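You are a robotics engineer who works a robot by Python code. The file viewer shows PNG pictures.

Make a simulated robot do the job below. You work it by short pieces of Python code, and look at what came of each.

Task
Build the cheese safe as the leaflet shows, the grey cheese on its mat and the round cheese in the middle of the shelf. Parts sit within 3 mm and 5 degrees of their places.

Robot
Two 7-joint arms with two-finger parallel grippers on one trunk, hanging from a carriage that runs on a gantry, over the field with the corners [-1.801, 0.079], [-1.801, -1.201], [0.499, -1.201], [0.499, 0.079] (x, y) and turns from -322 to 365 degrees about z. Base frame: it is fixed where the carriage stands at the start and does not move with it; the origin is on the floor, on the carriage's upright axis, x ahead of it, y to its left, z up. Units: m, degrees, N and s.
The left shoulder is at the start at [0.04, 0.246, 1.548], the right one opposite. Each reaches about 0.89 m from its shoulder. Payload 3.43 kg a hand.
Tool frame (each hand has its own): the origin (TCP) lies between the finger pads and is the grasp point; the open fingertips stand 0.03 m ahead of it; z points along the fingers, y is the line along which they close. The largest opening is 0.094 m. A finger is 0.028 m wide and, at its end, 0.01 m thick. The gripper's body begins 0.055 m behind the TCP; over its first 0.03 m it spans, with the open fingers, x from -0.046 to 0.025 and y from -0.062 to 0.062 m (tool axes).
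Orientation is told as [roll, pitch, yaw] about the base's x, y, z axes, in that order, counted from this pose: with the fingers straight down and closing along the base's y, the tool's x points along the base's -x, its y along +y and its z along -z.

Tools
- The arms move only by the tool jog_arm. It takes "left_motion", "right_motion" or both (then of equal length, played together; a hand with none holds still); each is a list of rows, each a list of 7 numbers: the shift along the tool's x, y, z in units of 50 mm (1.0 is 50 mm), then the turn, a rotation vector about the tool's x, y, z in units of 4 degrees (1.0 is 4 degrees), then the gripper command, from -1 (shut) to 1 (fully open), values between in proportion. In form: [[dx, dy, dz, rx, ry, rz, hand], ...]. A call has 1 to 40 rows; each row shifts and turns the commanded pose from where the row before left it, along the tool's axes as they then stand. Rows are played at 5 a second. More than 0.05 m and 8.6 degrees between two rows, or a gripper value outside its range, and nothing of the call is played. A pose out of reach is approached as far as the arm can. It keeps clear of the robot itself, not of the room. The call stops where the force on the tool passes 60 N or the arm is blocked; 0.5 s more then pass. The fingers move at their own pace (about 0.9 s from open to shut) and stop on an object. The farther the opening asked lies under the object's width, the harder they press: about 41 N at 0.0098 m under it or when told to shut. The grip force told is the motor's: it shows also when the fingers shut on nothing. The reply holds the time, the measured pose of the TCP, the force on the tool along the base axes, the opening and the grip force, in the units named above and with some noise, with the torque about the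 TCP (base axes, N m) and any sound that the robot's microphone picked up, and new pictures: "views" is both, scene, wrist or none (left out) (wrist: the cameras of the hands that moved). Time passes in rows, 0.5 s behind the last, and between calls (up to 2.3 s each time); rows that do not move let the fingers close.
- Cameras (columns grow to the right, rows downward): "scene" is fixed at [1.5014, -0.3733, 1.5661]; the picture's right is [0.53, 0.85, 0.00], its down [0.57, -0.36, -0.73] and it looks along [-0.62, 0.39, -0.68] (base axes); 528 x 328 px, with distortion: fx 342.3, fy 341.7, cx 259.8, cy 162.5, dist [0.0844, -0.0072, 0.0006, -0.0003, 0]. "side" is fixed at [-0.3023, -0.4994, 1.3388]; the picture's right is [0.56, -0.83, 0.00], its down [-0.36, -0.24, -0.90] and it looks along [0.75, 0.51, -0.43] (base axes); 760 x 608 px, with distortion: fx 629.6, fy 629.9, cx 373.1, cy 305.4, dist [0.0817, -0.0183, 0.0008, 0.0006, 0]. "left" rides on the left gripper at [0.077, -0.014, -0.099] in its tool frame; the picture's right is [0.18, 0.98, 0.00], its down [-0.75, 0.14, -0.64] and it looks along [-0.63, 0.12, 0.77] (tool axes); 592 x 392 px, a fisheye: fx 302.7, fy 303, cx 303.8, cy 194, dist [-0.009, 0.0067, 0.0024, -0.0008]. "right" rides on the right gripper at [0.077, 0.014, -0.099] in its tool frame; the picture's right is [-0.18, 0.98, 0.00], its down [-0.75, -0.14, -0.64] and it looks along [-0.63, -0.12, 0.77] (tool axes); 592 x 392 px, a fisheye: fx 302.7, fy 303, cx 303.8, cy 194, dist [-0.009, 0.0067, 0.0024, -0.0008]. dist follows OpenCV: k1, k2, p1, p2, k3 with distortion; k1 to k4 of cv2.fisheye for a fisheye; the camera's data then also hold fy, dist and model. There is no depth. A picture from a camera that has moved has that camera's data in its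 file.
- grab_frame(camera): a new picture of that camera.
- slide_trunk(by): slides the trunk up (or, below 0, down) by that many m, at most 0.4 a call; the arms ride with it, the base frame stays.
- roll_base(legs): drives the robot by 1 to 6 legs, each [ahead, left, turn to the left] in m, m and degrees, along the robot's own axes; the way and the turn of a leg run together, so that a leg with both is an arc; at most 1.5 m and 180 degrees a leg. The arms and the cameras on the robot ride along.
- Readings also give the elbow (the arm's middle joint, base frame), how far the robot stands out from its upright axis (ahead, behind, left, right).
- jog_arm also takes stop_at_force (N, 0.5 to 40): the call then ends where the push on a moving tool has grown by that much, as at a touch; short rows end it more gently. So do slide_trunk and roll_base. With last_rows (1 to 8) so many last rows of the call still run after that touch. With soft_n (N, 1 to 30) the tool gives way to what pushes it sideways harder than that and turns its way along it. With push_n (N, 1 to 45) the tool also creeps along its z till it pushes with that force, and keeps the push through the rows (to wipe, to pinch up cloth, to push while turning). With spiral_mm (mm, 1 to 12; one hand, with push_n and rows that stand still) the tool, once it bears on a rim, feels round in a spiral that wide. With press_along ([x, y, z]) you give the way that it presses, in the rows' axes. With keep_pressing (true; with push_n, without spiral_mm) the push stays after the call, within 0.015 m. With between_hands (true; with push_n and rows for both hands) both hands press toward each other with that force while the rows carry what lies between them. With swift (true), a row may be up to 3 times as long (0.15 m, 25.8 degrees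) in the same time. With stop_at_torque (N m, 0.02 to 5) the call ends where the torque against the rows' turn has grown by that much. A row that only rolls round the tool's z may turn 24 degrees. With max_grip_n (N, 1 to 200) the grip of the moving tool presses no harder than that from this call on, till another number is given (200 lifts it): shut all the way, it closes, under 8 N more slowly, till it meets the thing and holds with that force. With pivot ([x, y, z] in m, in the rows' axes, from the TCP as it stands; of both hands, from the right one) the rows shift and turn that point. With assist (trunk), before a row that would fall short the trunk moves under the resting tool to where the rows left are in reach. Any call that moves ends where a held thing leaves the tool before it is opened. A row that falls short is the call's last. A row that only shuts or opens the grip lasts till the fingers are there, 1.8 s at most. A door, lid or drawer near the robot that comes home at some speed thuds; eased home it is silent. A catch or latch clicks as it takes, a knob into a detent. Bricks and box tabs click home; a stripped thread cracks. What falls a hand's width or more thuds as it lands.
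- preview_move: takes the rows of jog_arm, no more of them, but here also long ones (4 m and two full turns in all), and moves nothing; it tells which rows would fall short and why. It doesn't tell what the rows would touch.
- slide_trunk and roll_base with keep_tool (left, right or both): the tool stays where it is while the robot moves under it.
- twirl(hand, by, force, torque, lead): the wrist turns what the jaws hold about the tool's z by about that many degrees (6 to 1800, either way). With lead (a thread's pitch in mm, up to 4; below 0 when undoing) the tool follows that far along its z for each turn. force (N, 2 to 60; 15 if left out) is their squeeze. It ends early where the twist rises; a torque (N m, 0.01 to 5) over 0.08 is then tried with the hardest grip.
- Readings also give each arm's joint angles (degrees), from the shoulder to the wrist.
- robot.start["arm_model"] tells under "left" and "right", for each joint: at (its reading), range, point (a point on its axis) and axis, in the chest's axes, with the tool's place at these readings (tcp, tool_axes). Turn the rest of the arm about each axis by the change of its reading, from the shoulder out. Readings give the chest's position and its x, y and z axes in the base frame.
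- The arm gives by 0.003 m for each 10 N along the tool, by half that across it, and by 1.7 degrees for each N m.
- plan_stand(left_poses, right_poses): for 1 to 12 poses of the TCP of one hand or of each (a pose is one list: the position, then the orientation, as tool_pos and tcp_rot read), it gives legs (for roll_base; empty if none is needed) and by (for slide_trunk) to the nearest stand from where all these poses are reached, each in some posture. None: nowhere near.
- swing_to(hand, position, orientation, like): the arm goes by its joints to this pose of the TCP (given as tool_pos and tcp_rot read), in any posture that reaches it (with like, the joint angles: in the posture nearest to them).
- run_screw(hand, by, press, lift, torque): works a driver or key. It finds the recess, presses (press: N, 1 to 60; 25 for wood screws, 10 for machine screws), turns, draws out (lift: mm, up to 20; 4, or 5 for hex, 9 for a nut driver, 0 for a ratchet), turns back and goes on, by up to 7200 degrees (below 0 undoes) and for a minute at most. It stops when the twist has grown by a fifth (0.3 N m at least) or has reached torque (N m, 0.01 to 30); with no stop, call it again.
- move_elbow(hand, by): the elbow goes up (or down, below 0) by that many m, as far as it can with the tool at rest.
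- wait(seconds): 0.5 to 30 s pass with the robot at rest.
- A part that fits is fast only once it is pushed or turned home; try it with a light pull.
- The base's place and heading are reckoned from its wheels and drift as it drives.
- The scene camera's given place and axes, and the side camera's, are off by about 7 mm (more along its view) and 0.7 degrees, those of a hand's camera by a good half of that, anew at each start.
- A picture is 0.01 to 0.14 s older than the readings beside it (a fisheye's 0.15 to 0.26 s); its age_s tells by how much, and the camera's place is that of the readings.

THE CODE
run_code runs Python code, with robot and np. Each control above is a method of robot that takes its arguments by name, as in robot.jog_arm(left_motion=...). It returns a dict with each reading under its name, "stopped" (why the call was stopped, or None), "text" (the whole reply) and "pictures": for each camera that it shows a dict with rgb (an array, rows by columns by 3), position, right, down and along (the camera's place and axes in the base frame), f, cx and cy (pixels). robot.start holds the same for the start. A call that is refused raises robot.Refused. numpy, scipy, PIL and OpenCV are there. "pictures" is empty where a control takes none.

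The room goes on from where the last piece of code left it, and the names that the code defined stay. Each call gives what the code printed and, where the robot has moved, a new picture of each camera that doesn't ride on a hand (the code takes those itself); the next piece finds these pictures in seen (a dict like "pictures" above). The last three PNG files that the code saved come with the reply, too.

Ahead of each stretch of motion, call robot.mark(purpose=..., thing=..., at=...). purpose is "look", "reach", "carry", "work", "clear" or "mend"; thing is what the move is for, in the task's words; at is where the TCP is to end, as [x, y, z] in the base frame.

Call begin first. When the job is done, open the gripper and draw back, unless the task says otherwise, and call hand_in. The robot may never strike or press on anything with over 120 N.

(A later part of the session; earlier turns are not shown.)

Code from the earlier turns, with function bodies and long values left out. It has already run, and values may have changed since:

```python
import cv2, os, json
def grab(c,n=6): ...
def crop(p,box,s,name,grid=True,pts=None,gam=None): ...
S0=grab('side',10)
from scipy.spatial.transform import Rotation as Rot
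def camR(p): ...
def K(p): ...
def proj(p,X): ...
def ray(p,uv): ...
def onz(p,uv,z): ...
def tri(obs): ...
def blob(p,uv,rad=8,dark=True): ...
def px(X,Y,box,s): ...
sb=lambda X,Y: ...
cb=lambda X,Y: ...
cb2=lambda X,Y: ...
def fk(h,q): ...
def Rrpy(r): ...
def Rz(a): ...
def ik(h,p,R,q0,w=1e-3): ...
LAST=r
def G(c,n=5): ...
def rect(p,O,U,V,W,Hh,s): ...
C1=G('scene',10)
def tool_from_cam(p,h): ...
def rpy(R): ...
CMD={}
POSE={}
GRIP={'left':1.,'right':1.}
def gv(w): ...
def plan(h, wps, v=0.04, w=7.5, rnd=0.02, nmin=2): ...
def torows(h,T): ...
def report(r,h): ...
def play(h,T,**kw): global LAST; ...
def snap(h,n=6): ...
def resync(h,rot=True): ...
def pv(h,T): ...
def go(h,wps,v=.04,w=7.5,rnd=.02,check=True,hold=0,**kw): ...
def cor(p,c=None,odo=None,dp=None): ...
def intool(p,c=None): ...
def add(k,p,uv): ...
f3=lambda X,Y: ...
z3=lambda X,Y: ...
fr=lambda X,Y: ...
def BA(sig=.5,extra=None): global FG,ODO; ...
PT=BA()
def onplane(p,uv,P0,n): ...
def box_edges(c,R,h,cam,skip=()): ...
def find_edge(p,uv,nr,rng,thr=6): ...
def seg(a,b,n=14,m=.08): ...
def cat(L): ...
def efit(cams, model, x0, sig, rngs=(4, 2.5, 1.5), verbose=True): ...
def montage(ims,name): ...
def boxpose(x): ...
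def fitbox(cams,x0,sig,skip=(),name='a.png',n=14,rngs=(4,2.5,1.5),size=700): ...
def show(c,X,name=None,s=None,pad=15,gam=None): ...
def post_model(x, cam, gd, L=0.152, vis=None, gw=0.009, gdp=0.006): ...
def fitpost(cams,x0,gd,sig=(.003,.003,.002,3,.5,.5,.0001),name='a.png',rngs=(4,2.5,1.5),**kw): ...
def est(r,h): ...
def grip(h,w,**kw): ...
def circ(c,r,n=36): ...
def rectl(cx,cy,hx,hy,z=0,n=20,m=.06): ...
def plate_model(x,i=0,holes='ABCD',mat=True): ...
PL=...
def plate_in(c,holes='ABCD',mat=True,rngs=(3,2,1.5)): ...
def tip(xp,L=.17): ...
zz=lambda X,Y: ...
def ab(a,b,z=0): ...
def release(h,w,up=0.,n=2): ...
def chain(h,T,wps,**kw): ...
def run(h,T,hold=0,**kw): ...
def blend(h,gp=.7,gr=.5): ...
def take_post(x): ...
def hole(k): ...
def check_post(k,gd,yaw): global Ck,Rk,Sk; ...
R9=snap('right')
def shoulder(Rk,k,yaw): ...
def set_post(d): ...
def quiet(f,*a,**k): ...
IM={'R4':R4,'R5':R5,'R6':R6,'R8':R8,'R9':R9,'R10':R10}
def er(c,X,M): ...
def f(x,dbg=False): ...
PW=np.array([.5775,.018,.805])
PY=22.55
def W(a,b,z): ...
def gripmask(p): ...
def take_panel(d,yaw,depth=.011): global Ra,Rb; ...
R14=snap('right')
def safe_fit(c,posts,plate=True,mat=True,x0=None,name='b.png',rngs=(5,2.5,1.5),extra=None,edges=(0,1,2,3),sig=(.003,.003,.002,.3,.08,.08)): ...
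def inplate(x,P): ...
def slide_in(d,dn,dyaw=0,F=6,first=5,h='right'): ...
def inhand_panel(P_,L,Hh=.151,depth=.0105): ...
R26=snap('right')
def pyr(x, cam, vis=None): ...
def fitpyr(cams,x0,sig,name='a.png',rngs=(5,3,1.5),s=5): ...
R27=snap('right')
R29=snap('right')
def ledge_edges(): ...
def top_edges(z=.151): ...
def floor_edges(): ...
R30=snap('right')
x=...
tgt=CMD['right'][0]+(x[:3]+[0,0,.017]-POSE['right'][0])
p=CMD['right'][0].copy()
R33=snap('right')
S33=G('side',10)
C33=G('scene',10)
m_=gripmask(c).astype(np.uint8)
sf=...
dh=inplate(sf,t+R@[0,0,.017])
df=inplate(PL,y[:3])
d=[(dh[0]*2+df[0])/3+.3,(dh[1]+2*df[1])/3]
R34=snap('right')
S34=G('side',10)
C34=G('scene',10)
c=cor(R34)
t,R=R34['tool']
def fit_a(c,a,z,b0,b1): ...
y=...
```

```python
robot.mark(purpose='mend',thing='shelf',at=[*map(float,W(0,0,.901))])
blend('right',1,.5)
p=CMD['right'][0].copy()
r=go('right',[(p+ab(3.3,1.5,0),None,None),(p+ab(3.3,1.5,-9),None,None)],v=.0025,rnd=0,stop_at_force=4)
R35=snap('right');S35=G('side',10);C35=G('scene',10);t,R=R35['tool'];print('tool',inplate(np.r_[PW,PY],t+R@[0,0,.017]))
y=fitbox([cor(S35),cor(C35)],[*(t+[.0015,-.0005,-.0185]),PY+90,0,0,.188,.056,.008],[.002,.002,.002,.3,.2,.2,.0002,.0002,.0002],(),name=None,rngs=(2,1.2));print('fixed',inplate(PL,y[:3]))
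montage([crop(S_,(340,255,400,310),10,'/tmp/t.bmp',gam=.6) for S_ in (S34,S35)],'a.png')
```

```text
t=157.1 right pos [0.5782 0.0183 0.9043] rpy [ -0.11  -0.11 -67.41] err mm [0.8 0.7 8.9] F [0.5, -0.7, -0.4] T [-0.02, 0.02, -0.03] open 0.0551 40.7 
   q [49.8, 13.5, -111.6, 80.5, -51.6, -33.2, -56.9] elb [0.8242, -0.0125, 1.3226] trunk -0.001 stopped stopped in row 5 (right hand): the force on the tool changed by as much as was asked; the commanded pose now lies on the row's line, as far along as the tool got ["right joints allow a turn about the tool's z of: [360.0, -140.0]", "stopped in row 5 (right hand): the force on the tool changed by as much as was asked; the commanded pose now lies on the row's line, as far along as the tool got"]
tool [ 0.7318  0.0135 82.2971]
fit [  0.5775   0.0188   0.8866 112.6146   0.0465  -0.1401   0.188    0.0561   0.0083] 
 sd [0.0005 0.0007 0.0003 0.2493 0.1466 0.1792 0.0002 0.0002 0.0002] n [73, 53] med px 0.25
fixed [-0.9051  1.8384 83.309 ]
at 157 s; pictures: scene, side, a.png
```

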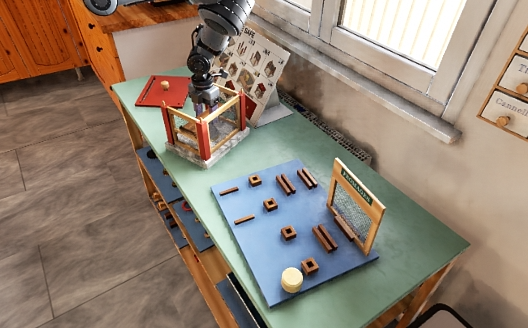

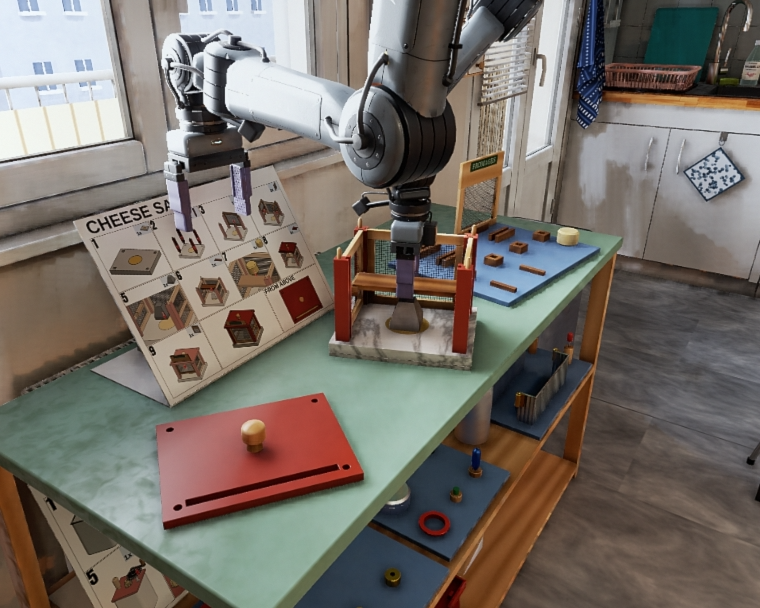

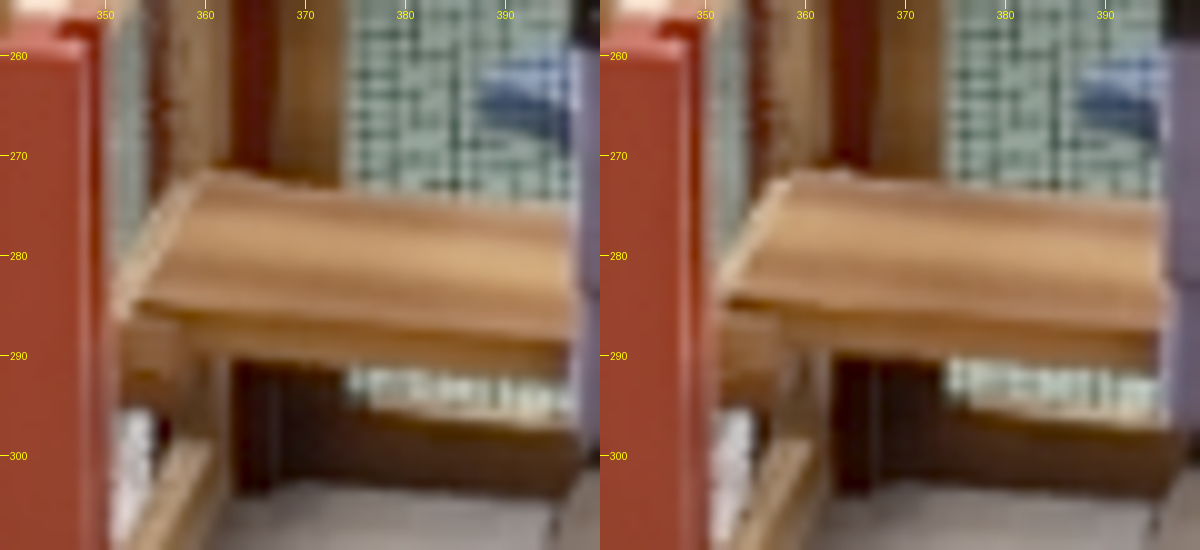

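```python
def ledge(x,i):
    # x: z top, half gap, front b, stop height, stop outer a, centre a
    z,g,bf,hs,ao,ac=x;P=lambda a,b,zz:W(a+ac,b,.8058+zz)
    return cat([seg(P(-g,bf,z),P(g,bf,z),12),seg(P(-g,.0962,z),P(g,.0962,z),12),seg(P(g,bf,z),P(g,.0962,z),4,.2),seg(P(ao,bf,z+hs),P(ao,.0962,z+hs),4,.2)])
for nm,u29,u30 in(('ledge far front',(1203,421),(1378,742)),('ledge far back',(1240,418),(1425,732)),('far stop top front',(1211,455),(1400,800)),('far stop top back',(1254,449),(1445,787))):
    X,e=tri([(cor(R29),f3(*u29)),(cor(R30),f3(*u30))]);print(nm,inplate(np.r_[PW[:2],.8058,PY],X),e)
Xs=[W(a,b,.8058+z) for a in(-.031,.031) for b in(.0842,.0962) for z in(.075,)]
montage([crop(P_,bx,6,'/tmp/t.bmp',pts=proj(cor(P_),Xs)) for P_,bx in((R29,(430,35,490,180)),(R30,(490,115,592,305)),(R26,(515,25,570,135)))],'a.png')
```

```text
ledge far front [30.4325 85.7396 72.0221] [array([ 0.3, -0.2]), array([-0.5,  0.3])]
ledge far back [30.6259 95.2269 72.6085] [array([ 0.3, -0.2]), array([-0.4,  0.2])]
far stop top front [31.3757 84.4083 82.7516] [array([ 1.7, -1.2]), array([-2.6,  1.5])]
far stop top back [32.1442 94.8199 82.5279] [array([ 0.6, -0.4]), array([-0.9,  0.5])]
at 157 s; pictures: a.png
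```

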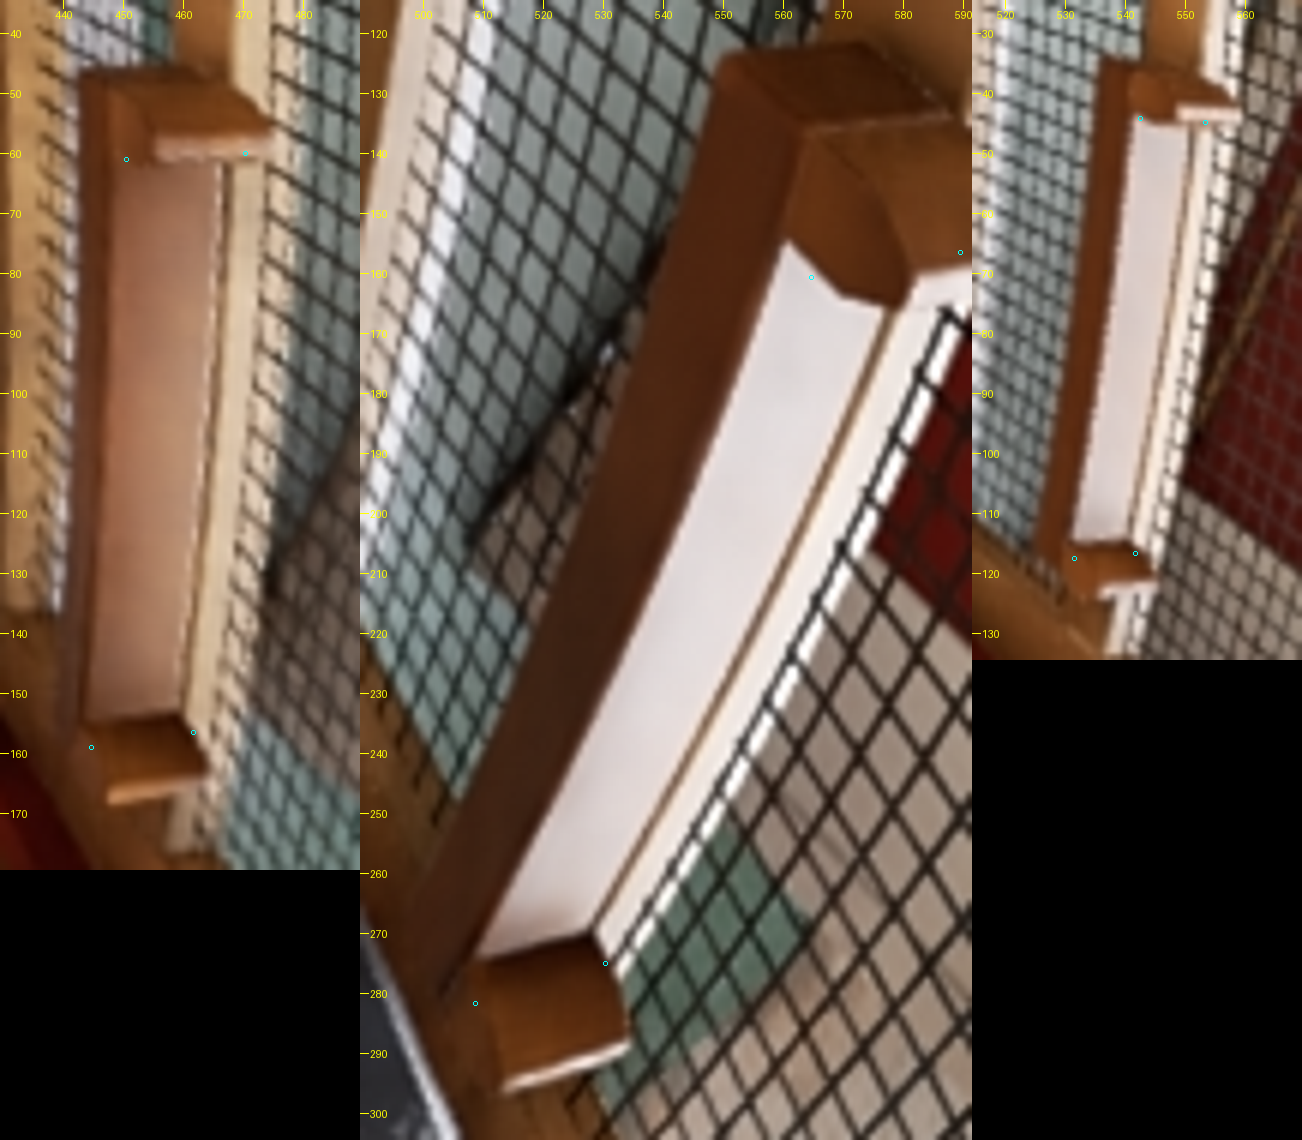

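```python
def cyl(x,cam):
    # x: cx,cy,z0,r,h,rtop ; chamfer r-rtop
    c=np.array(x[:3]);d=cam[:2]-c[:2];a0=np.arctan2(d[1],d[0]);da=np.arccos(min(x[3]/np.linalg.norm(d),.99));ch=x[3]-x[5]
    L=[circ(c+[0,0,x[4]],x[5],30)]
    for s_ in(-1,1):
        o=x[3]*np.array([np.cos(a0+s_*da),np.sin(a0+s_*da),0]);L.append(seg(c+o+[0,0,ch],c+o+[0,0,x[4]-ch],6))
    t=np.linspace(a0-da*.9,a0+da*.9,14);U=np.c_[np.cos(t),np.sin(t),0*t];V=np.c_[-np.sin(t),np.cos(t),0*t]
    L+=[(c+x[3]*U+[0,0,ch],V),(c+x[3]*U+[0,0,x[4]-ch],V)]
    return cat(L)
def fitcyl(cams,x0,sig,name='a.png',rngs=(5,2.5,1.5),s=5):
    m=lambda x,i:cyl(x,cams[i]['position']);x=efit(cams,m,x0,sig,rngs)
    if name: montage([show(c,m(x,i)[0],s=s,pad=8) for i,c in enumerate(cams)],name)
    return x
RC=fitcyl([cor(R27),cor(R9)],[1.194,-.069,.79,.025,.033,.022],[.004,.004,.001,.002,.003,.002],name='c.png')
blend('right',1,.4)
p=CMD['right'][0].copy();g=RC[:2].copy()
wps=[(np.r_[p[:2],1.025],None,None),([.76,-.01,1.025],285,None),(np.r_[g,.90],262,None),(np.r_[g,.828],None,None),(np.r_[g,.88],None,None),([.78,-.02,1.025],275,None),(W(0,0,1.025),PY-90,None),(W(0,0,.925),None,None),(W(0,0,1.025),None,None)]
T=plan('right',wps,v=.06,w=12,rnd=0);t=pv('right',T);print(len(T),t)
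```

```text
fit [ 1.1928 -0.07    0.7982  0.0251  0.0259  0.0249] 
 sd [0.0004 0.0001 0.0005 0.0001 0.0003 0.0001] n [70, 70] med px 0.47
31 right hand would fall short: row 15 (row 15: the arm is stretched; short by 0.016 m and 0.0 degrees; another posture of the arm reaches the last pose; with assist the robot looks for a place from which the rows are in reach)
at 157 s; pictures: scene, side, c.png
```

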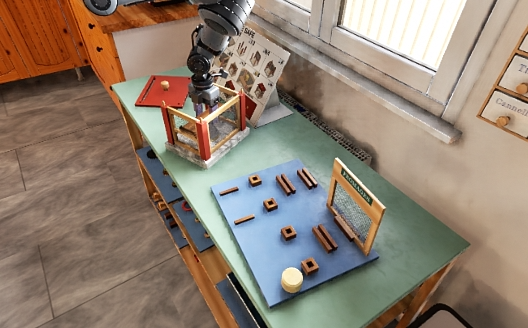

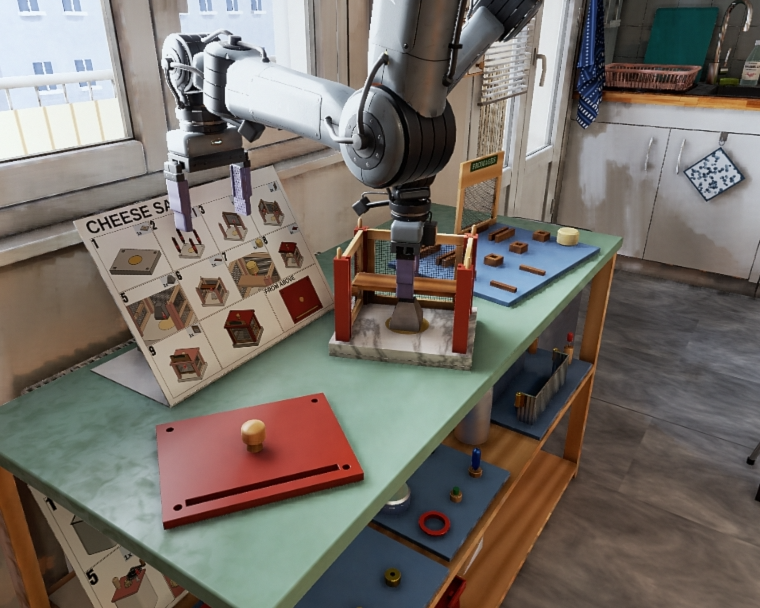

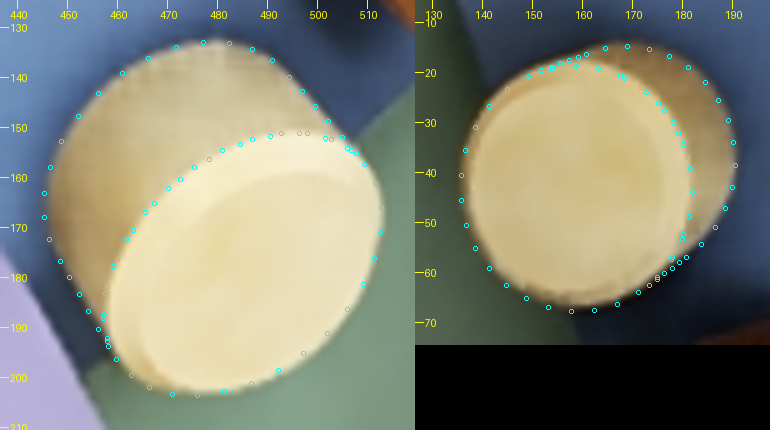

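```python
robot.mark(purpose='clear',thing='shelf',at=[float(p[0]),float(p[1]),1.025])
run('right',release('right',.074,0,1))
robot.mark(purpose='reach',thing='round cheese',at=[float(g[0]),float(g[1]),.829])
go('right',[(np.r_[p[:2],1.025],None,None),([.76,-.01,1.022],285,None),(np.r_[g,.945],262,.072)],v=.045,rnd=.012)
def trunk(by,h='right',**kw):
    global LAST
    r=robot.slide_trunk(by=by,**kw);LAST=r
    for k in CMD:
        CMD[k]=(CMD[k][0]+[0,0,by],CMD[k][1]);POSE[k]=est(r,k)
    report(r,h);return r
trunk(-.055)
R36=snap('right');S36=G('side',10);C36=G('scene',10);crop(R36,(0,0,592,300),2.7,'b.png')
x=fitcyl([cor(R36)],[*g,.797,.025,.026,.025],[.003,.003,.001,.0003,.001,.0003]);print((x[:3]-POSE['right'][0])*1000)
y=fitbox([cor(S36),cor(C36)],[.579,.0175,.8855,PY+90,0,0,.188,.056,.008],[.002,.002,.002,.5,.5,.5,.0002,.0002,.0005],(),name='c.png',rngs=(2,1.2));print('shelf fixed',inplate(PL,y[:3]))
```

```text
t=157.9 right pos [0.5785 0.019  0.9056] rpy [ -0.1   -0.09 -67.4 ] err mm [0.3 0.7 1.3] F [0.0, -0.8, 0.5] T [0.01, 0.01, -0.01] open 0.074 0.1 
   q [49.9, 13.6, -111.5, 80.7, -51.8, -33.2, -56.8] elb [0.827, -0.012, 1.3242] trunk -0.001 stopped None ["right joints allow a turn about the tool's z of: [360.0, -140.0]"]
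t=162.2 right pos [ 1.1918 -0.0696  0.9456] rpy [  0.02  -0.25 -98.12] err mm [-1.   0.4  0.6] F [-0.8, 0.4, -0.2] T [-0.01, -0.03, 0.03] open 0.074 0.1 
   q [47.5, 68.9, -110.2, 56.6, -29.7, 15.2, -89.6] elb [1.0579, -0.1894, 1.4433] trunk -0.001 stopped None ["right joints allow a turn about the tool's z of: [360.0, -100.0]"]
t=163.4 right pos [ 1.1915 -0.0694  0.8912] rpy [  0.09  -0.22 -98.12] err mm [-1.3  0.6  1.2] F [-0.1, 0.0, -0.3] T [0.0, 0.0, 0.02] open 0.074 0.1 
   q [48.9, 69.0, -112.4, 57.2, -28.9, 15.3, -88.7] elb [1.0581, -0.1852, 1.3851] trunk 0.054 stopped None []
fit [ 1.1939 -0.0702  0.797   0.025   0.0257  0.0251] 
 sd [0.0001 0.0004 0.0009 0.0001 0.0005 0.0001] n [70] med px 0.13
[  2.3989  -0.8106 -94.2121]
fit [  0.579    0.0186   0.8855 112.5618   0.0964  -0.4477   0.188    0.056    0.0085] 
 sd [0.0005 0.0006 0.0003 0.3492 0.2142 0.2718 0.0002 0.0002 0.0002] n [96, 57] med px 0.24
shelf fixed [ 0.3938  1.1357 82.2412]
at 163 s; pictures: scene, side, b.png, a.png, c.png
```

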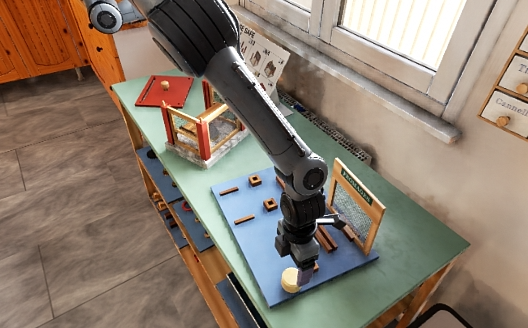

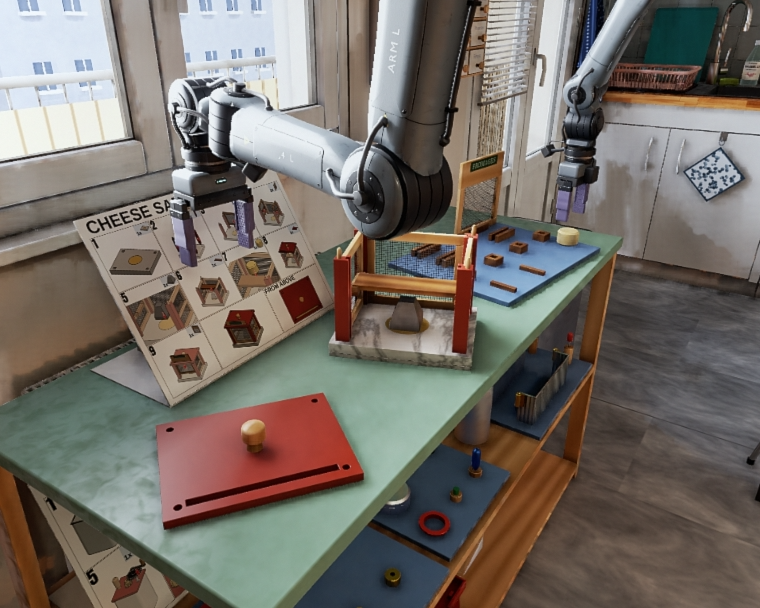

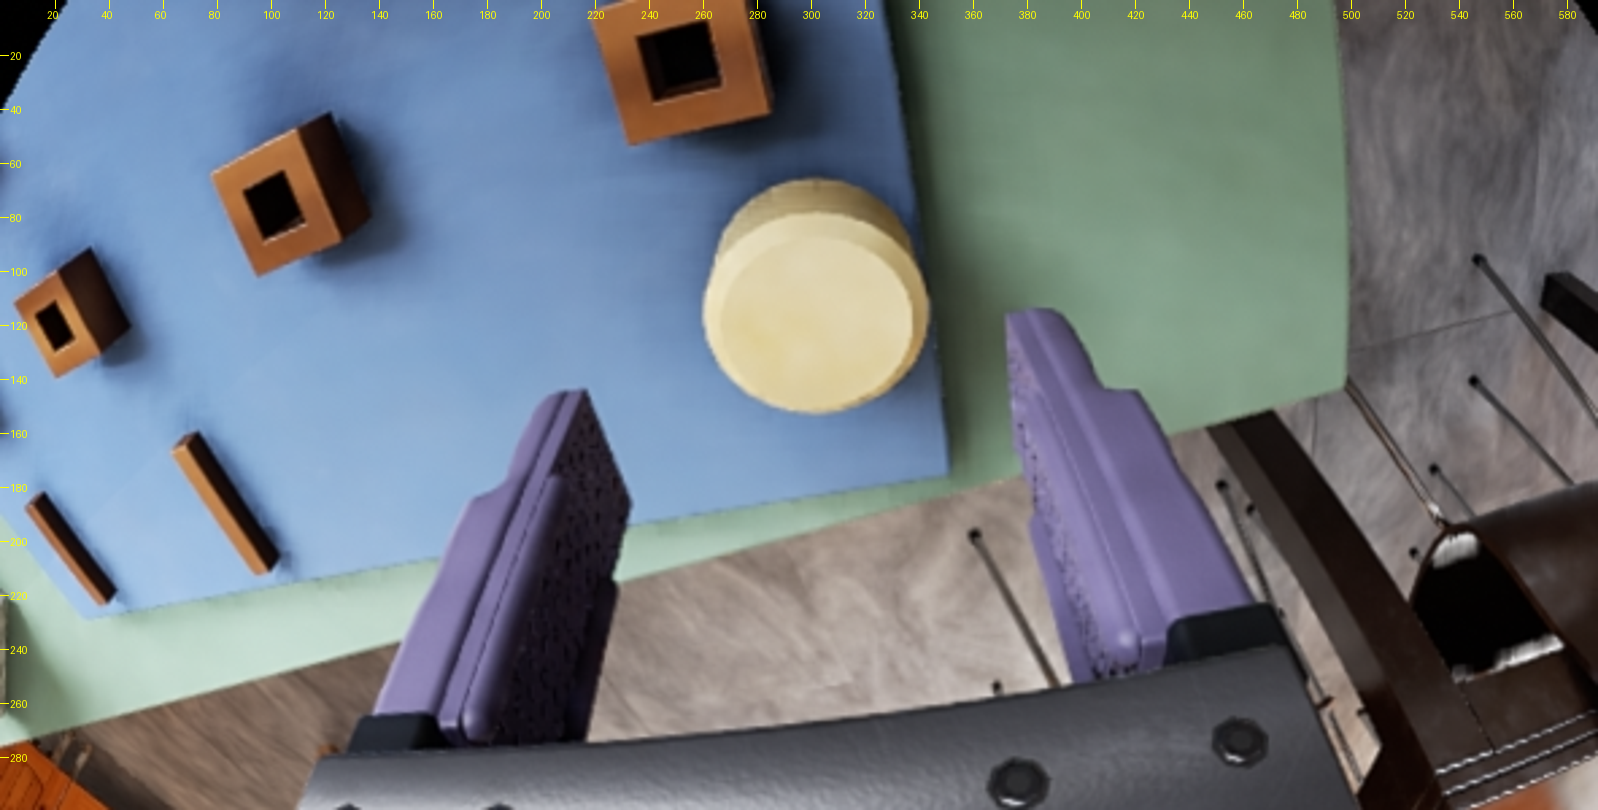

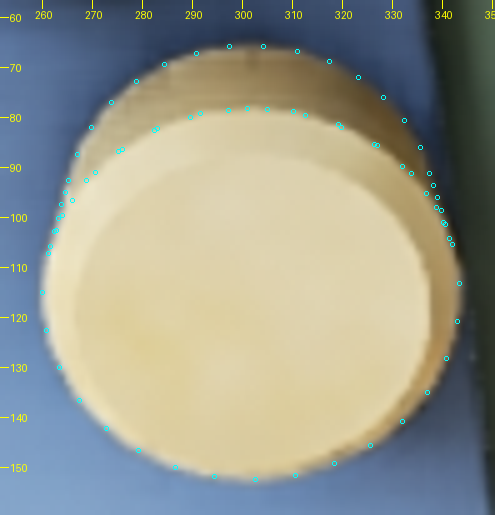

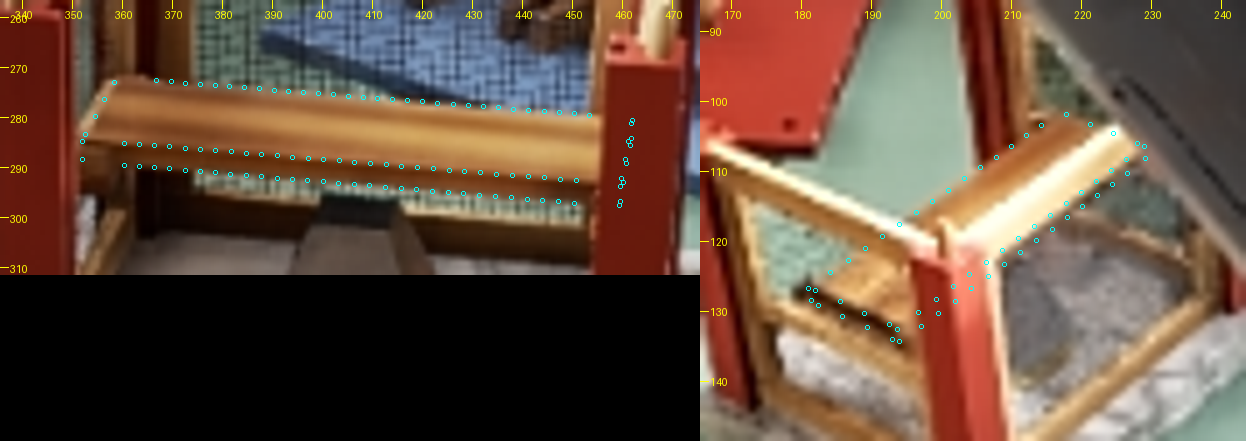

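```python
blend('right')
tgt=CMD['right'][0]+(x[:3]+[0,0,.032]-POSE['right'][0])
go('right',[(tgt,262,.07)],v=.02,hold=1)
grip('right',0,max_grip_n=15)
assert .046<LAST['right_opening']<.053
robot.mark(purpose='carry',thing='round cheese',at=[*map(float,W(0,0,.926))])
trunk(.053)
blend('right',.6,.3)
go('right',[([.78,-.015,1.035],285,None),(W(0,0,1.035),PY-90,None),(W(0,0,.945),PY-90,None)],v=.038,rnd=.014,hold=2)
R37=snap('right');S37=G('side',10);C37=G('scene',10);crop(R37,(0,0,592,300),2.7,'b.png')
t,R=R37['tool']
xc=fitcyl([cor(R37)],[*(t-[0,0,.032]),.025,.0257,.025],[.002,.002,.001,.0002,.0003,.0002],name=None);print('hand',inplate(np.r_[PW,PY],xc[:3]))
c=cor(R37);print('shelf edges',fit_a(c,-.028,.8875,.03,.065),fit_a(c,.028,.8875,.03,.065),'plate front',fit_a(c,-.0973,.806,-.05,.05))
xs=fitcyl([cor(S37)],[*(xc[:3]+[.0015,-.0005,-.002]),.025,.0257,.025],[.001,.001,.001,.0002,.0003,.0002],rngs=(2.5,1.5),s=12);print('side',inplate(PL,xs[:3]))
```

```text
t=165.2 right pos [ 1.1942 -0.07    0.8299] rpy [ -0.34  -0.16 -98.12] err mm [-0.1  0.4  1.3] F [0.1, 0.0, 0.3] T [0.02, 0.02, 0.0] open 0.0708 0.1 
   q [38.4, 55.4, -111.9, 35.7, -21.8, 24.8, -85.6] elb [1.0187, -0.1647, 1.3145] trunk 0.054 stopped None ["right joints allow a turn about the tool's z of: [300.0, -110.0]"]
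t=168.3 right pos [ 1.1952 -0.0699  0.8301] rpy [ -0.12   0.29 -98.09] err mm [0.9 0.5 1.4] F [1.1, -0.1, 0.6] T [-0.01, -0.02, -0.02] open 0.0489 11.9 
   q [38.2, 55.7, -111.6, 36.1, -21.3, 24.3, -85.6] elb [1.0211, -0.1651, 1.3192] trunk 0.054 stopped None ["right joints allow a turn about the tool's z of: [300.0, -110.0]"]
t=169.5 right pos [ 1.1943 -0.0698  0.8832] rpy [ -0.09   0.26 -98.1 ] err mm [-0.   0.6  1.5] F [0.1, -1.2, -0.1] T [-0.03, -0.01, -0.02] open 0.0489 12.3 
   q [38.5, 55.5, -112.9, 36.2, -20.4, 24.5, -84.5] elb [1.0214, -0.1628, 1.3719] trunk 0.001 stopped None []
t=174.4 right pos [0.5782 0.0184 0.9441] rpy [ -0.15  -0.19 -67.46] err mm [ 0.7  0.4 -0.9] F [0.1, 0.3, -0.4] T [0.0, -0.04, -0.04] open 0.0489 12.3 
   q [52.1, 16.1, -108.0, 88.6, -59.0, -35.3, -51.4] elb [0.8394, -0.0077, 1.3366] trunk 0.001 stopped None ["right joints allow a turn about the tool's z of: [360.0, -140.0]"]
fit [0.5784 0.018  0.9118 0.025  0.0253 0.025 ] 
 sd [0.0001 0.0004 0.0006 0.0001 0.0002 0.0001] n [44] med px 0.21
hand [  0.8545  -0.3989 106.7592]
shelf edges 1.3269735502001272 1.3824010971158067 plate front 0.3464078281612548
fit [0.5797 0.0167 0.9083 0.025  0.0257 0.0251] 
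 sd [0.0009 0.0005 0.0006 0.0002 0.0003 0.0002] n [25] med px 0.21
side [  0.3115  -0.9109 105.0791]
at 174 s; pictures: scene, side, b.png, a.png
```

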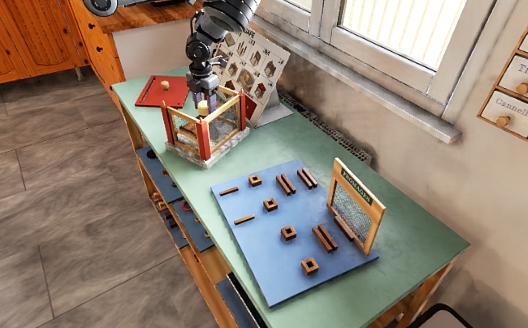

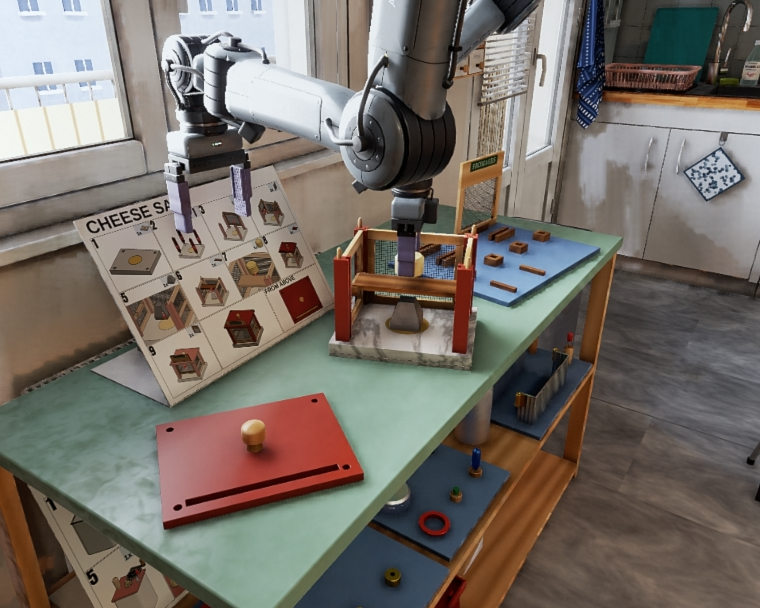

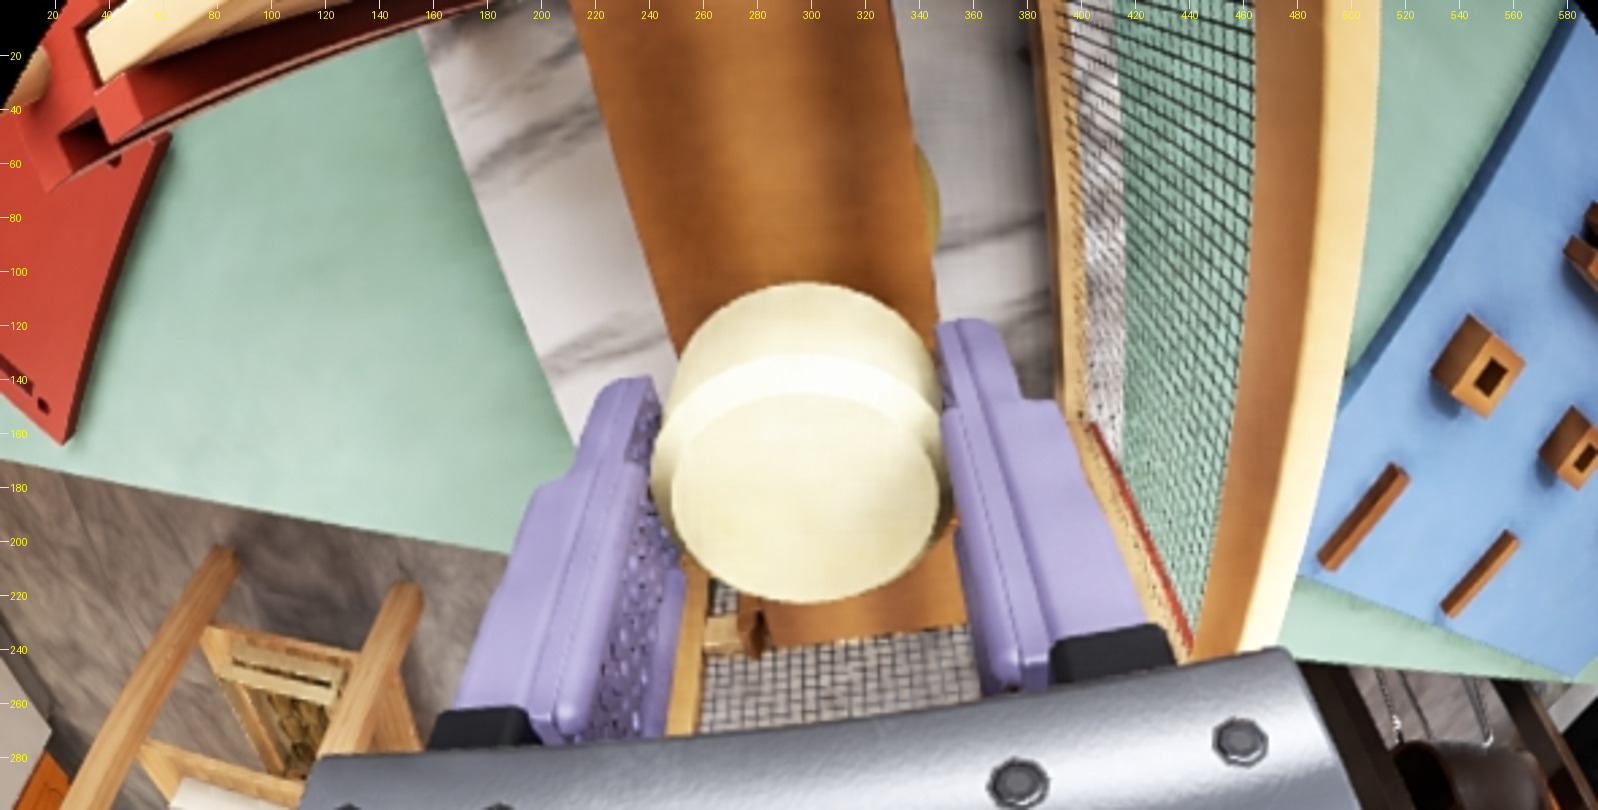

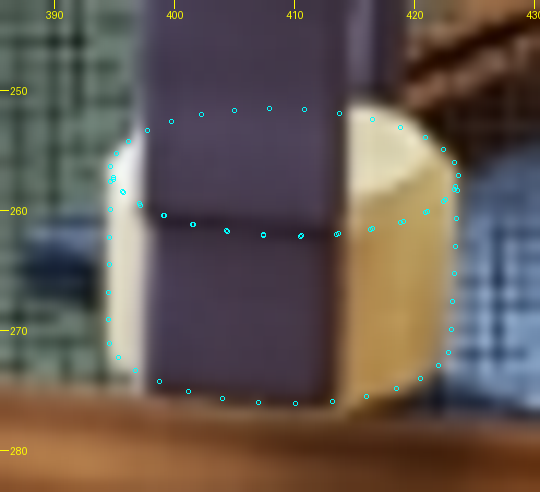

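```python
blend('right',.5,.3)
p=CMD['right'][0].copy()
r=go('right',[(p+ab(0,.9,-8),None,None),(p+ab(0,.9,-26),None,None)],v=.004,rnd=0,stop_at_force=3)
R38=snap('right');S38=G('side',10);C38=G('scene',10);t,R=R38['tool']
xc=fitcyl([cor(R38)],[*(t-[0,0,.032]),.025,.0257,.025],[.002,.002,.001,.0002,.0003,.0002],name=None);print('hand',inplate(np.r_[PW,PY],xc[:3]))
xs=fitcyl([cor(S38)],[*(xc[:3]+[.0015,-.0005,-.002]),.025,.0257,.025],[.001,.001,.001,.0002,.0003,.0002],rngs=(2.5,1.5),name=None);print('side',inplate(PL,xs[:3]))
def lid_pts(x):
    # x[6:]: size a, size b, hole r, hole a, hole b, slot a, slot half width, slot half length
    L=rectl(0,0,x[6]/2,x[7]/2)
    for sa in(-1,1):
        for sb_ in(-1,1): L.append(circ([sa*x[9],sb_*x[10],0],x[8],10))
    S_=rectl(x[11],0,x[12],x[13]);S2=rectl(x[11],0,x[12],x[13],n=3,m=.3);L+=[S_[1],S_[3],S2[0],S2[2]]
    return cat(L)
def lid_model(x,i=0):
    X,T=lid_pts(x);R=Rot.from_rotvec(np.radians([x[4],x[5],0])).as_matrix()@Rz(x[3]);return x[:3]+X@R.T,T@R.T
lc=(PT['l0']+PT['l2'])/2
LID=efit([cor(S38),cor(C1)],lid_model,[*lc,53.6,0,0,.188,.238,.0045,.079,.104,-.075,.005,.095],[.002,.002,.001,1,.02,.02,.004,.004,.001,.001,.001,.002,.001,.002],rngs=(4,2.5,1.5))
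LIDh=efit([cor(R14),cor(IM['A']),cor(IM['D'])],lid_model,LID+np.r_[-.0015,.0005,.002,np.zeros(11)],[.003,.003,.002,1,.02,.02,.002,.002,.001,.001,.001,.002,.001,.002],rngs=(4,2.5,1.5))
show(cor(S38),lid_model(LID)[0],'a.png',s=6)
kb=lambda X,Y:px(X,Y,(145,385),6)
n_=cor(S0)['position']-LID[:3];n_[2]=0
print((onplane(cor(S0),[kb(576,265),kb(721,250),kb(583,325),kb(724,305),kb(612,375),kb(706,372),kb(652,205),kb(650,245)],LID[:3],n_)-LID[:3])*1000)
```

```text
t=176.6 right pos [0.5783 0.0195 0.9264] rpy [ -0.13  -0.07 -67.44] err mm [0.8 0.5 7.8] F [0.3, 0.7, -0.5] T [0.02, 0.03, -0.01] open 0.0489 12.4 
   q [50.8, 15.2, -109.0, 85.1, -55.9, -34.8, -54.3] elb [0.837, -0.0117, 1.3275] trunk 0.001 stopped stopped in row 8 (right hand): the force on the tool changed by as much as was asked; the commanded pose now lies on the row's line, as far along as the tool got ["right joints allow a turn about the tool's z of: [360.0, -140.0]", "stopped in row 8 (right hand): the force on the tool changed by as much as was asked; the commanded pose now lies on the row's line, as far along as the tool got"]
fit [0.5785 0.0191 0.8939 0.025  0.0255 0.025 ] 
 sd [0.0001 0.0004 0.0006 0.0001 0.0002 0.0001] n [46] med px 0.14
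hand [ 1.3598  0.5963 88.9055]
fit [0.5795 0.0184 0.8907 0.025  0.0258 0.0251] 
 sd [0.0009 0.0005 0.0007 0.0002 0.0003 0.0002] n [32] med px 0.46
side [ 0.8213  0.7315 87.4661]
fit [ 0.178   0.0154  0.7897 53.44   -0.0019  0.0047  0.1939  0.244   0.0049  0.0792  0.1041 -0.0751  0.0057  0.0949] 
 sd [0.0002 0.0002 0.0002 0.0639 0.0196 0.0197 0.0004 0.0003 0.0001 0.0002 0.0002 0.0002 0.0002 0.0003] n [166, 166] med px 0.13
fit [ 0.1785  0.0161  0.7946 53.5366 -0.0045  0.0108  0.1933  0.2437  0.0045  0.0788  0.1038 -0.0747  0.0054  0.0942] 
 sd [0.0005 0.0002 0.0004 0.0646 0.0199 0.02   0.0003 0.0004 0.0002 0.0002 0.0003 0.0002 0.0001 0.0004] n [166, 110, 143] med px 0.19
[[-11.3698  10.6707  32.9656]
 [ 11.5239 -10.8153  31.599 ]
 [-11.2279  10.5375  16.6733]
 [ 11.2826 -10.5889  16.6529]
 [ -7.4594   7.0007   1.9765]
 [  7.516   -7.0539  -0.9664]
 [  1.3157  -1.2348  46.0566]
 [  0.4333  -0.4066  35.5516]]
at 177 s; pictures: scene, side, a.png
```

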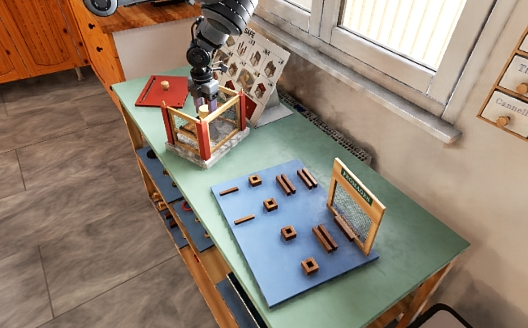

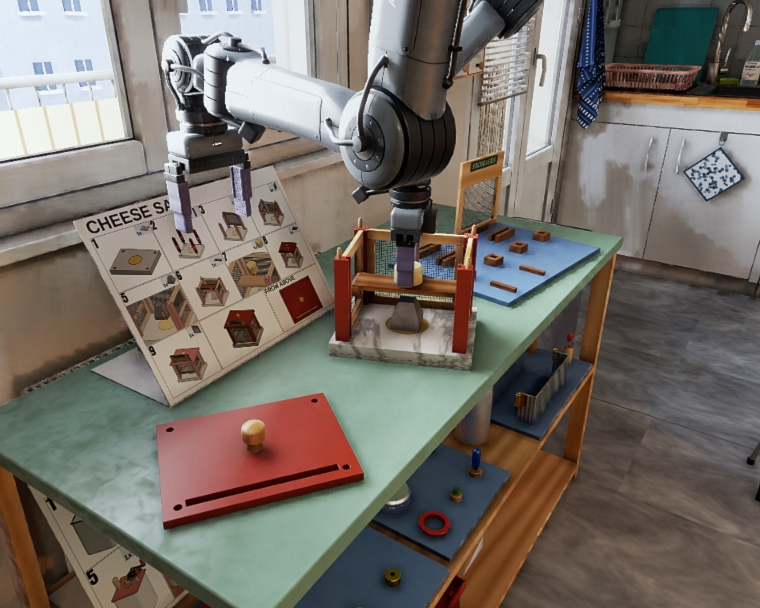

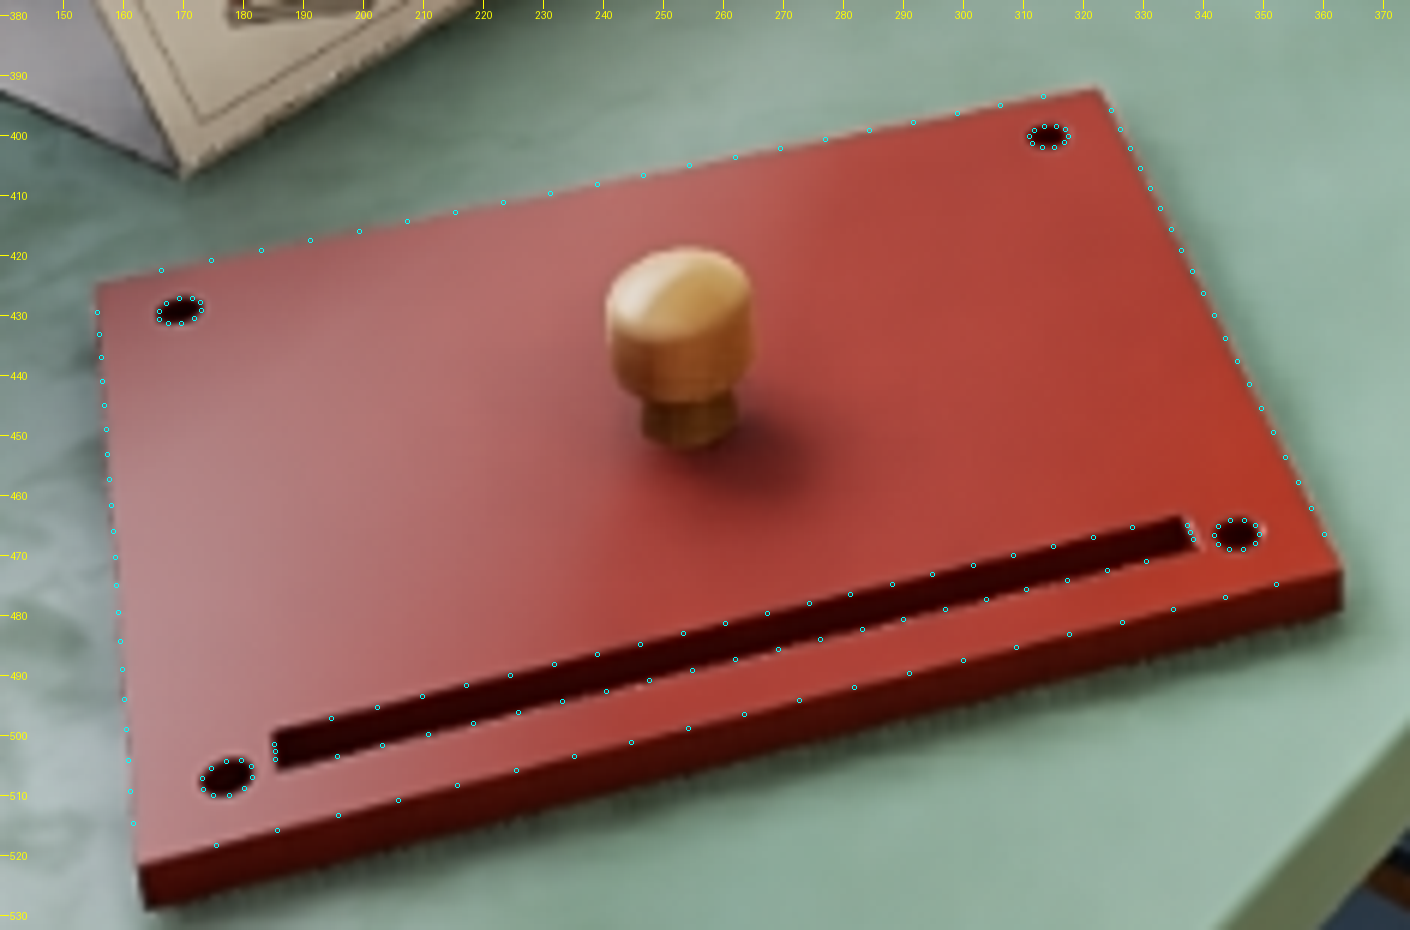

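```python
blend('right',1,.4)
p=CMD['right'][0].copy();fc=((PT['f0']+PT['f1'])/2)[:2]-[.0025,0]
for y0,y1 in((352,PY-90),(172,PY+90)):
    wps=[(np.r_[p[:2],1.03],None,None),(W(.24,0,1.05),None,None),(np.r_[fc,1.05],y0,None),(np.r_[fc,.992],y0,None),(np.r_[fc,1.04],y0,None),([.85,.08,1.23],(y0-40),None),(W(-.075,0,1.23),y1,None),(W(-.075,0,1.185),y1,None),(W(-.075,0,1.01),y1,None)]
    T=plan('right',wps,v=.06,w=14,rnd=0);print(y0,len(T),pv('right',T))
POSE['left']=est(LAST,'left');print(POSE['left'][0],rpy(POSE['left'][1]),CMD['left'][0]);blend('left')
lg=np.array([.1785,.016])
for y0 in(53.5,143.5):
    wps=[([.24,.10,.96],(y0+82)/2,None),(np.r_[lg,.90],y0,None),(np.r_[lg,.833],y0,None),(np.r_[lg,.88],y0,None),([.29,.0,1.05],y0-15,None),(W(0,0,1.05),y0-30.95,None),(W(0,0,1.007),None,None),(W(0,0,1.06),None,None)]
    T=plan('left',wps,v=.05,w=12,rnd=0);print(y0,len(T),pv('left',T))
```

```text
352 31 every row is in reach
172 34 right hand would fall short: row 29, 30, 31 (row 29: joint 5, 7 at its end (1 is at the shoulder); short by 0.031 m and 2.0 degrees; another posture of the arm reaches the last pose; with assist the robot looks for a place from which the rows are in reach)
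[0.3201 0.2043 1.0648] [-0.0336 -0.0621 82.6624] [0.3204 0.2045 1.0646]
53.5 22 left hand would fall short: row 18, 19, 20, 21, 22 (row 18: the arm would meet the other arm; short by 0.038 m and 2.0 degrees; the last pose is in reach with the trunk moved by -0.2 m; with assist the robot looks for a place from which the rows are in reach)
143.5 22 left hand would fall short: row 18, 19, 20, 21, 22 (row 18: the arm would meet the other arm; short by 0.049 m and 3.0 degrees; the last pose is in reach with the trunk moved by -0.25 m; with assist the robot looks for a place from which the rows are in reach)
at 177 s; pictures: scene, side
```

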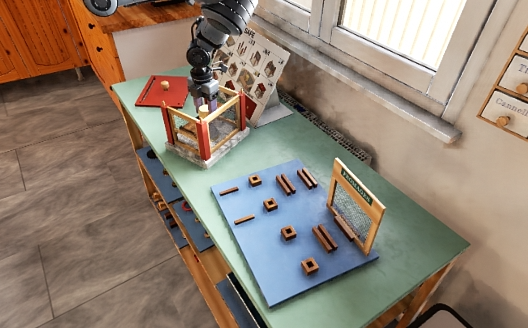

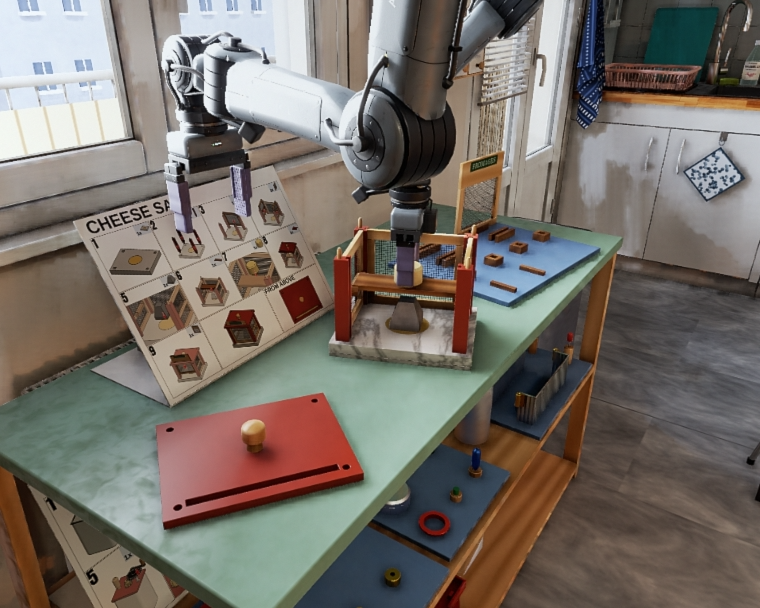

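```python
def pad2(Tl,Tr):
    n=max(len(Tl),len(Tr));return Tl+[Tl[-1]]*(n-len(Tl)),Tr+[Tr[-1]]*(n-len(Tr))
def pv2(Tl,Tr):
    Tl,Tr=pad2(Tl,Tr);return robot.preview_move(left_motion=torows('left',Tl),right_motion=torows('right',Tr))['text']
def run2(Tl,Tr,hold=0,**kw):
    global LAST
    Tl,Tr=pad2(Tl,Tr);Tl=Tl+[Tl[-1]]*hold;Tr=Tr+[Tr[-1]]*hold
    t=pv2(Tl,Tr)
    if not t.startswith('every row'): raise Exception('preview: '+t)
    r=robot.jog_arm(left_motion=torows('left',Tl),right_motion=torows('right',Tr),**kw);LAST=r
    for h,T in(('left',Tl),('right',Tr)):
        CMD[h]=(T[-1][0].copy(),T[-1][1].copy());GRIP[h]=T[-1][2];POSE[h]=est(r,h);report(r,h)
    return r
wr=[(np.r_[p[:2],1.03],None,None),(W(.24,0,1.05),None,.045)]
t=pv2(T,plan('right',wr));print(t);assert t.startswith('every')
robot.mark(purpose='clear',thing='round cheese',at=[float(p[0]),float(p[1]),1.03])
run('right',release('right',.072,0,1))
robot.mark(purpose='reach',thing='lid',at=[.1785,.016,.833])
run2(plan('left',[(np.r_[lg+[.005,.008],.92],141,.06),(np.r_[lg,.895],143.5,.06)],rnd=.012),plan('right',wr,v=.04,rnd=.012),hold=2)
L2=snap('left');R39=snap('right');S39=G('side',10);C39=G('scene',10)
sg=[.004,.004,.003,1,.2,.2]+[1e-5]*8
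LID0=np.r_[LID[:6],.194,.244,.0047,.079,.104,-.075,.0056,.0947]
xl=efit([cor(L2)],lid_model,LID0,sg,rngs=(8,4,1.5));print('lid-tool',(xl[:3]-POSE['left'][0])*1000)
crop(L2,(0,0,592,300),2.7,'a.png',pts=proj(cor(L2),lid_model(xl)[0]));crop(R39,(0,0,592,300),2.7,'b.png')
```

```text
every row is in reach
t=177.3 right pos [0.5784 0.0195 0.9263] rpy [ -0.13  -0.07 -67.45] err mm [ 0.1 -0.1 -0. ] F [0.0, 0.2, -0.3] T [0.0, -0.01, -0.03] open 0.0716 0.1 
   q [50.8, 15.2, -109.0, 85.1, -55.9, -34.8, -54.3] elb [0.837, -0.0117, 1.3275] trunk 0.001 stopped None ["right joints allow a turn about the tool's z of: [360.0, -140.0]"]
t=180.7 left pos [0.178  0.0142 0.8939] rpy [ -0.11   0.03 143.73] err mm [-0.5 -1.8 -1.1] F [-0.5, -0.5, -0.1] T [-0.01, 0.0, 0.02] open 0.06 0.1 
   q [-22.7, -10.3, 25.4, 96.4, -3.4, -71.6, 36.9] elb [0.29, -0.2996, 1.2266] trunk 0.001 stopped None ["left joints allow a turn about the tool's z of: [330.0, -10.0]", "right joints allow a turn about the tool's z of: [250.0, -110.0]"]
t=180.7 right pos [0.8    0.1105 1.0496] rpy [  0.1   -0.14 -67.37] err mm [ 0.9  0.5 -0.4] F [-0.7, -0.3, -0.2] T [-0.02, 0.01, 0.03] open 0.0448 0.0 
   q [67.5, 46.7, -102.4, 98.8, -63.4, -19.4, -70.7] elb [0.9933, -0.0498, 1.4428] trunk 0.001 stopped None ["left joints allow a turn about the tool's z of: [330.0, -10.0]", "right joints allow a turn about the tool's z of: [250.0, -110.0]"]
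fit [ 0.1779  0.0155  0.7903 53.3324 -0.0425  0.0232  0.194   0.244   0.0047  0.079   0.104  -0.075   0.0056  0.0947] 
 sd [0.0003 0.0003 0.0002 0.0926 0.1566 0.1551 0.     0.     0.     0.     0.     0.     0.     0.    ] n [68] med px 0.16
lid-tool [  -0.1344    1.3207 -103.5241]
at 181 s; pictures: scene, side, a.png, b.png
```

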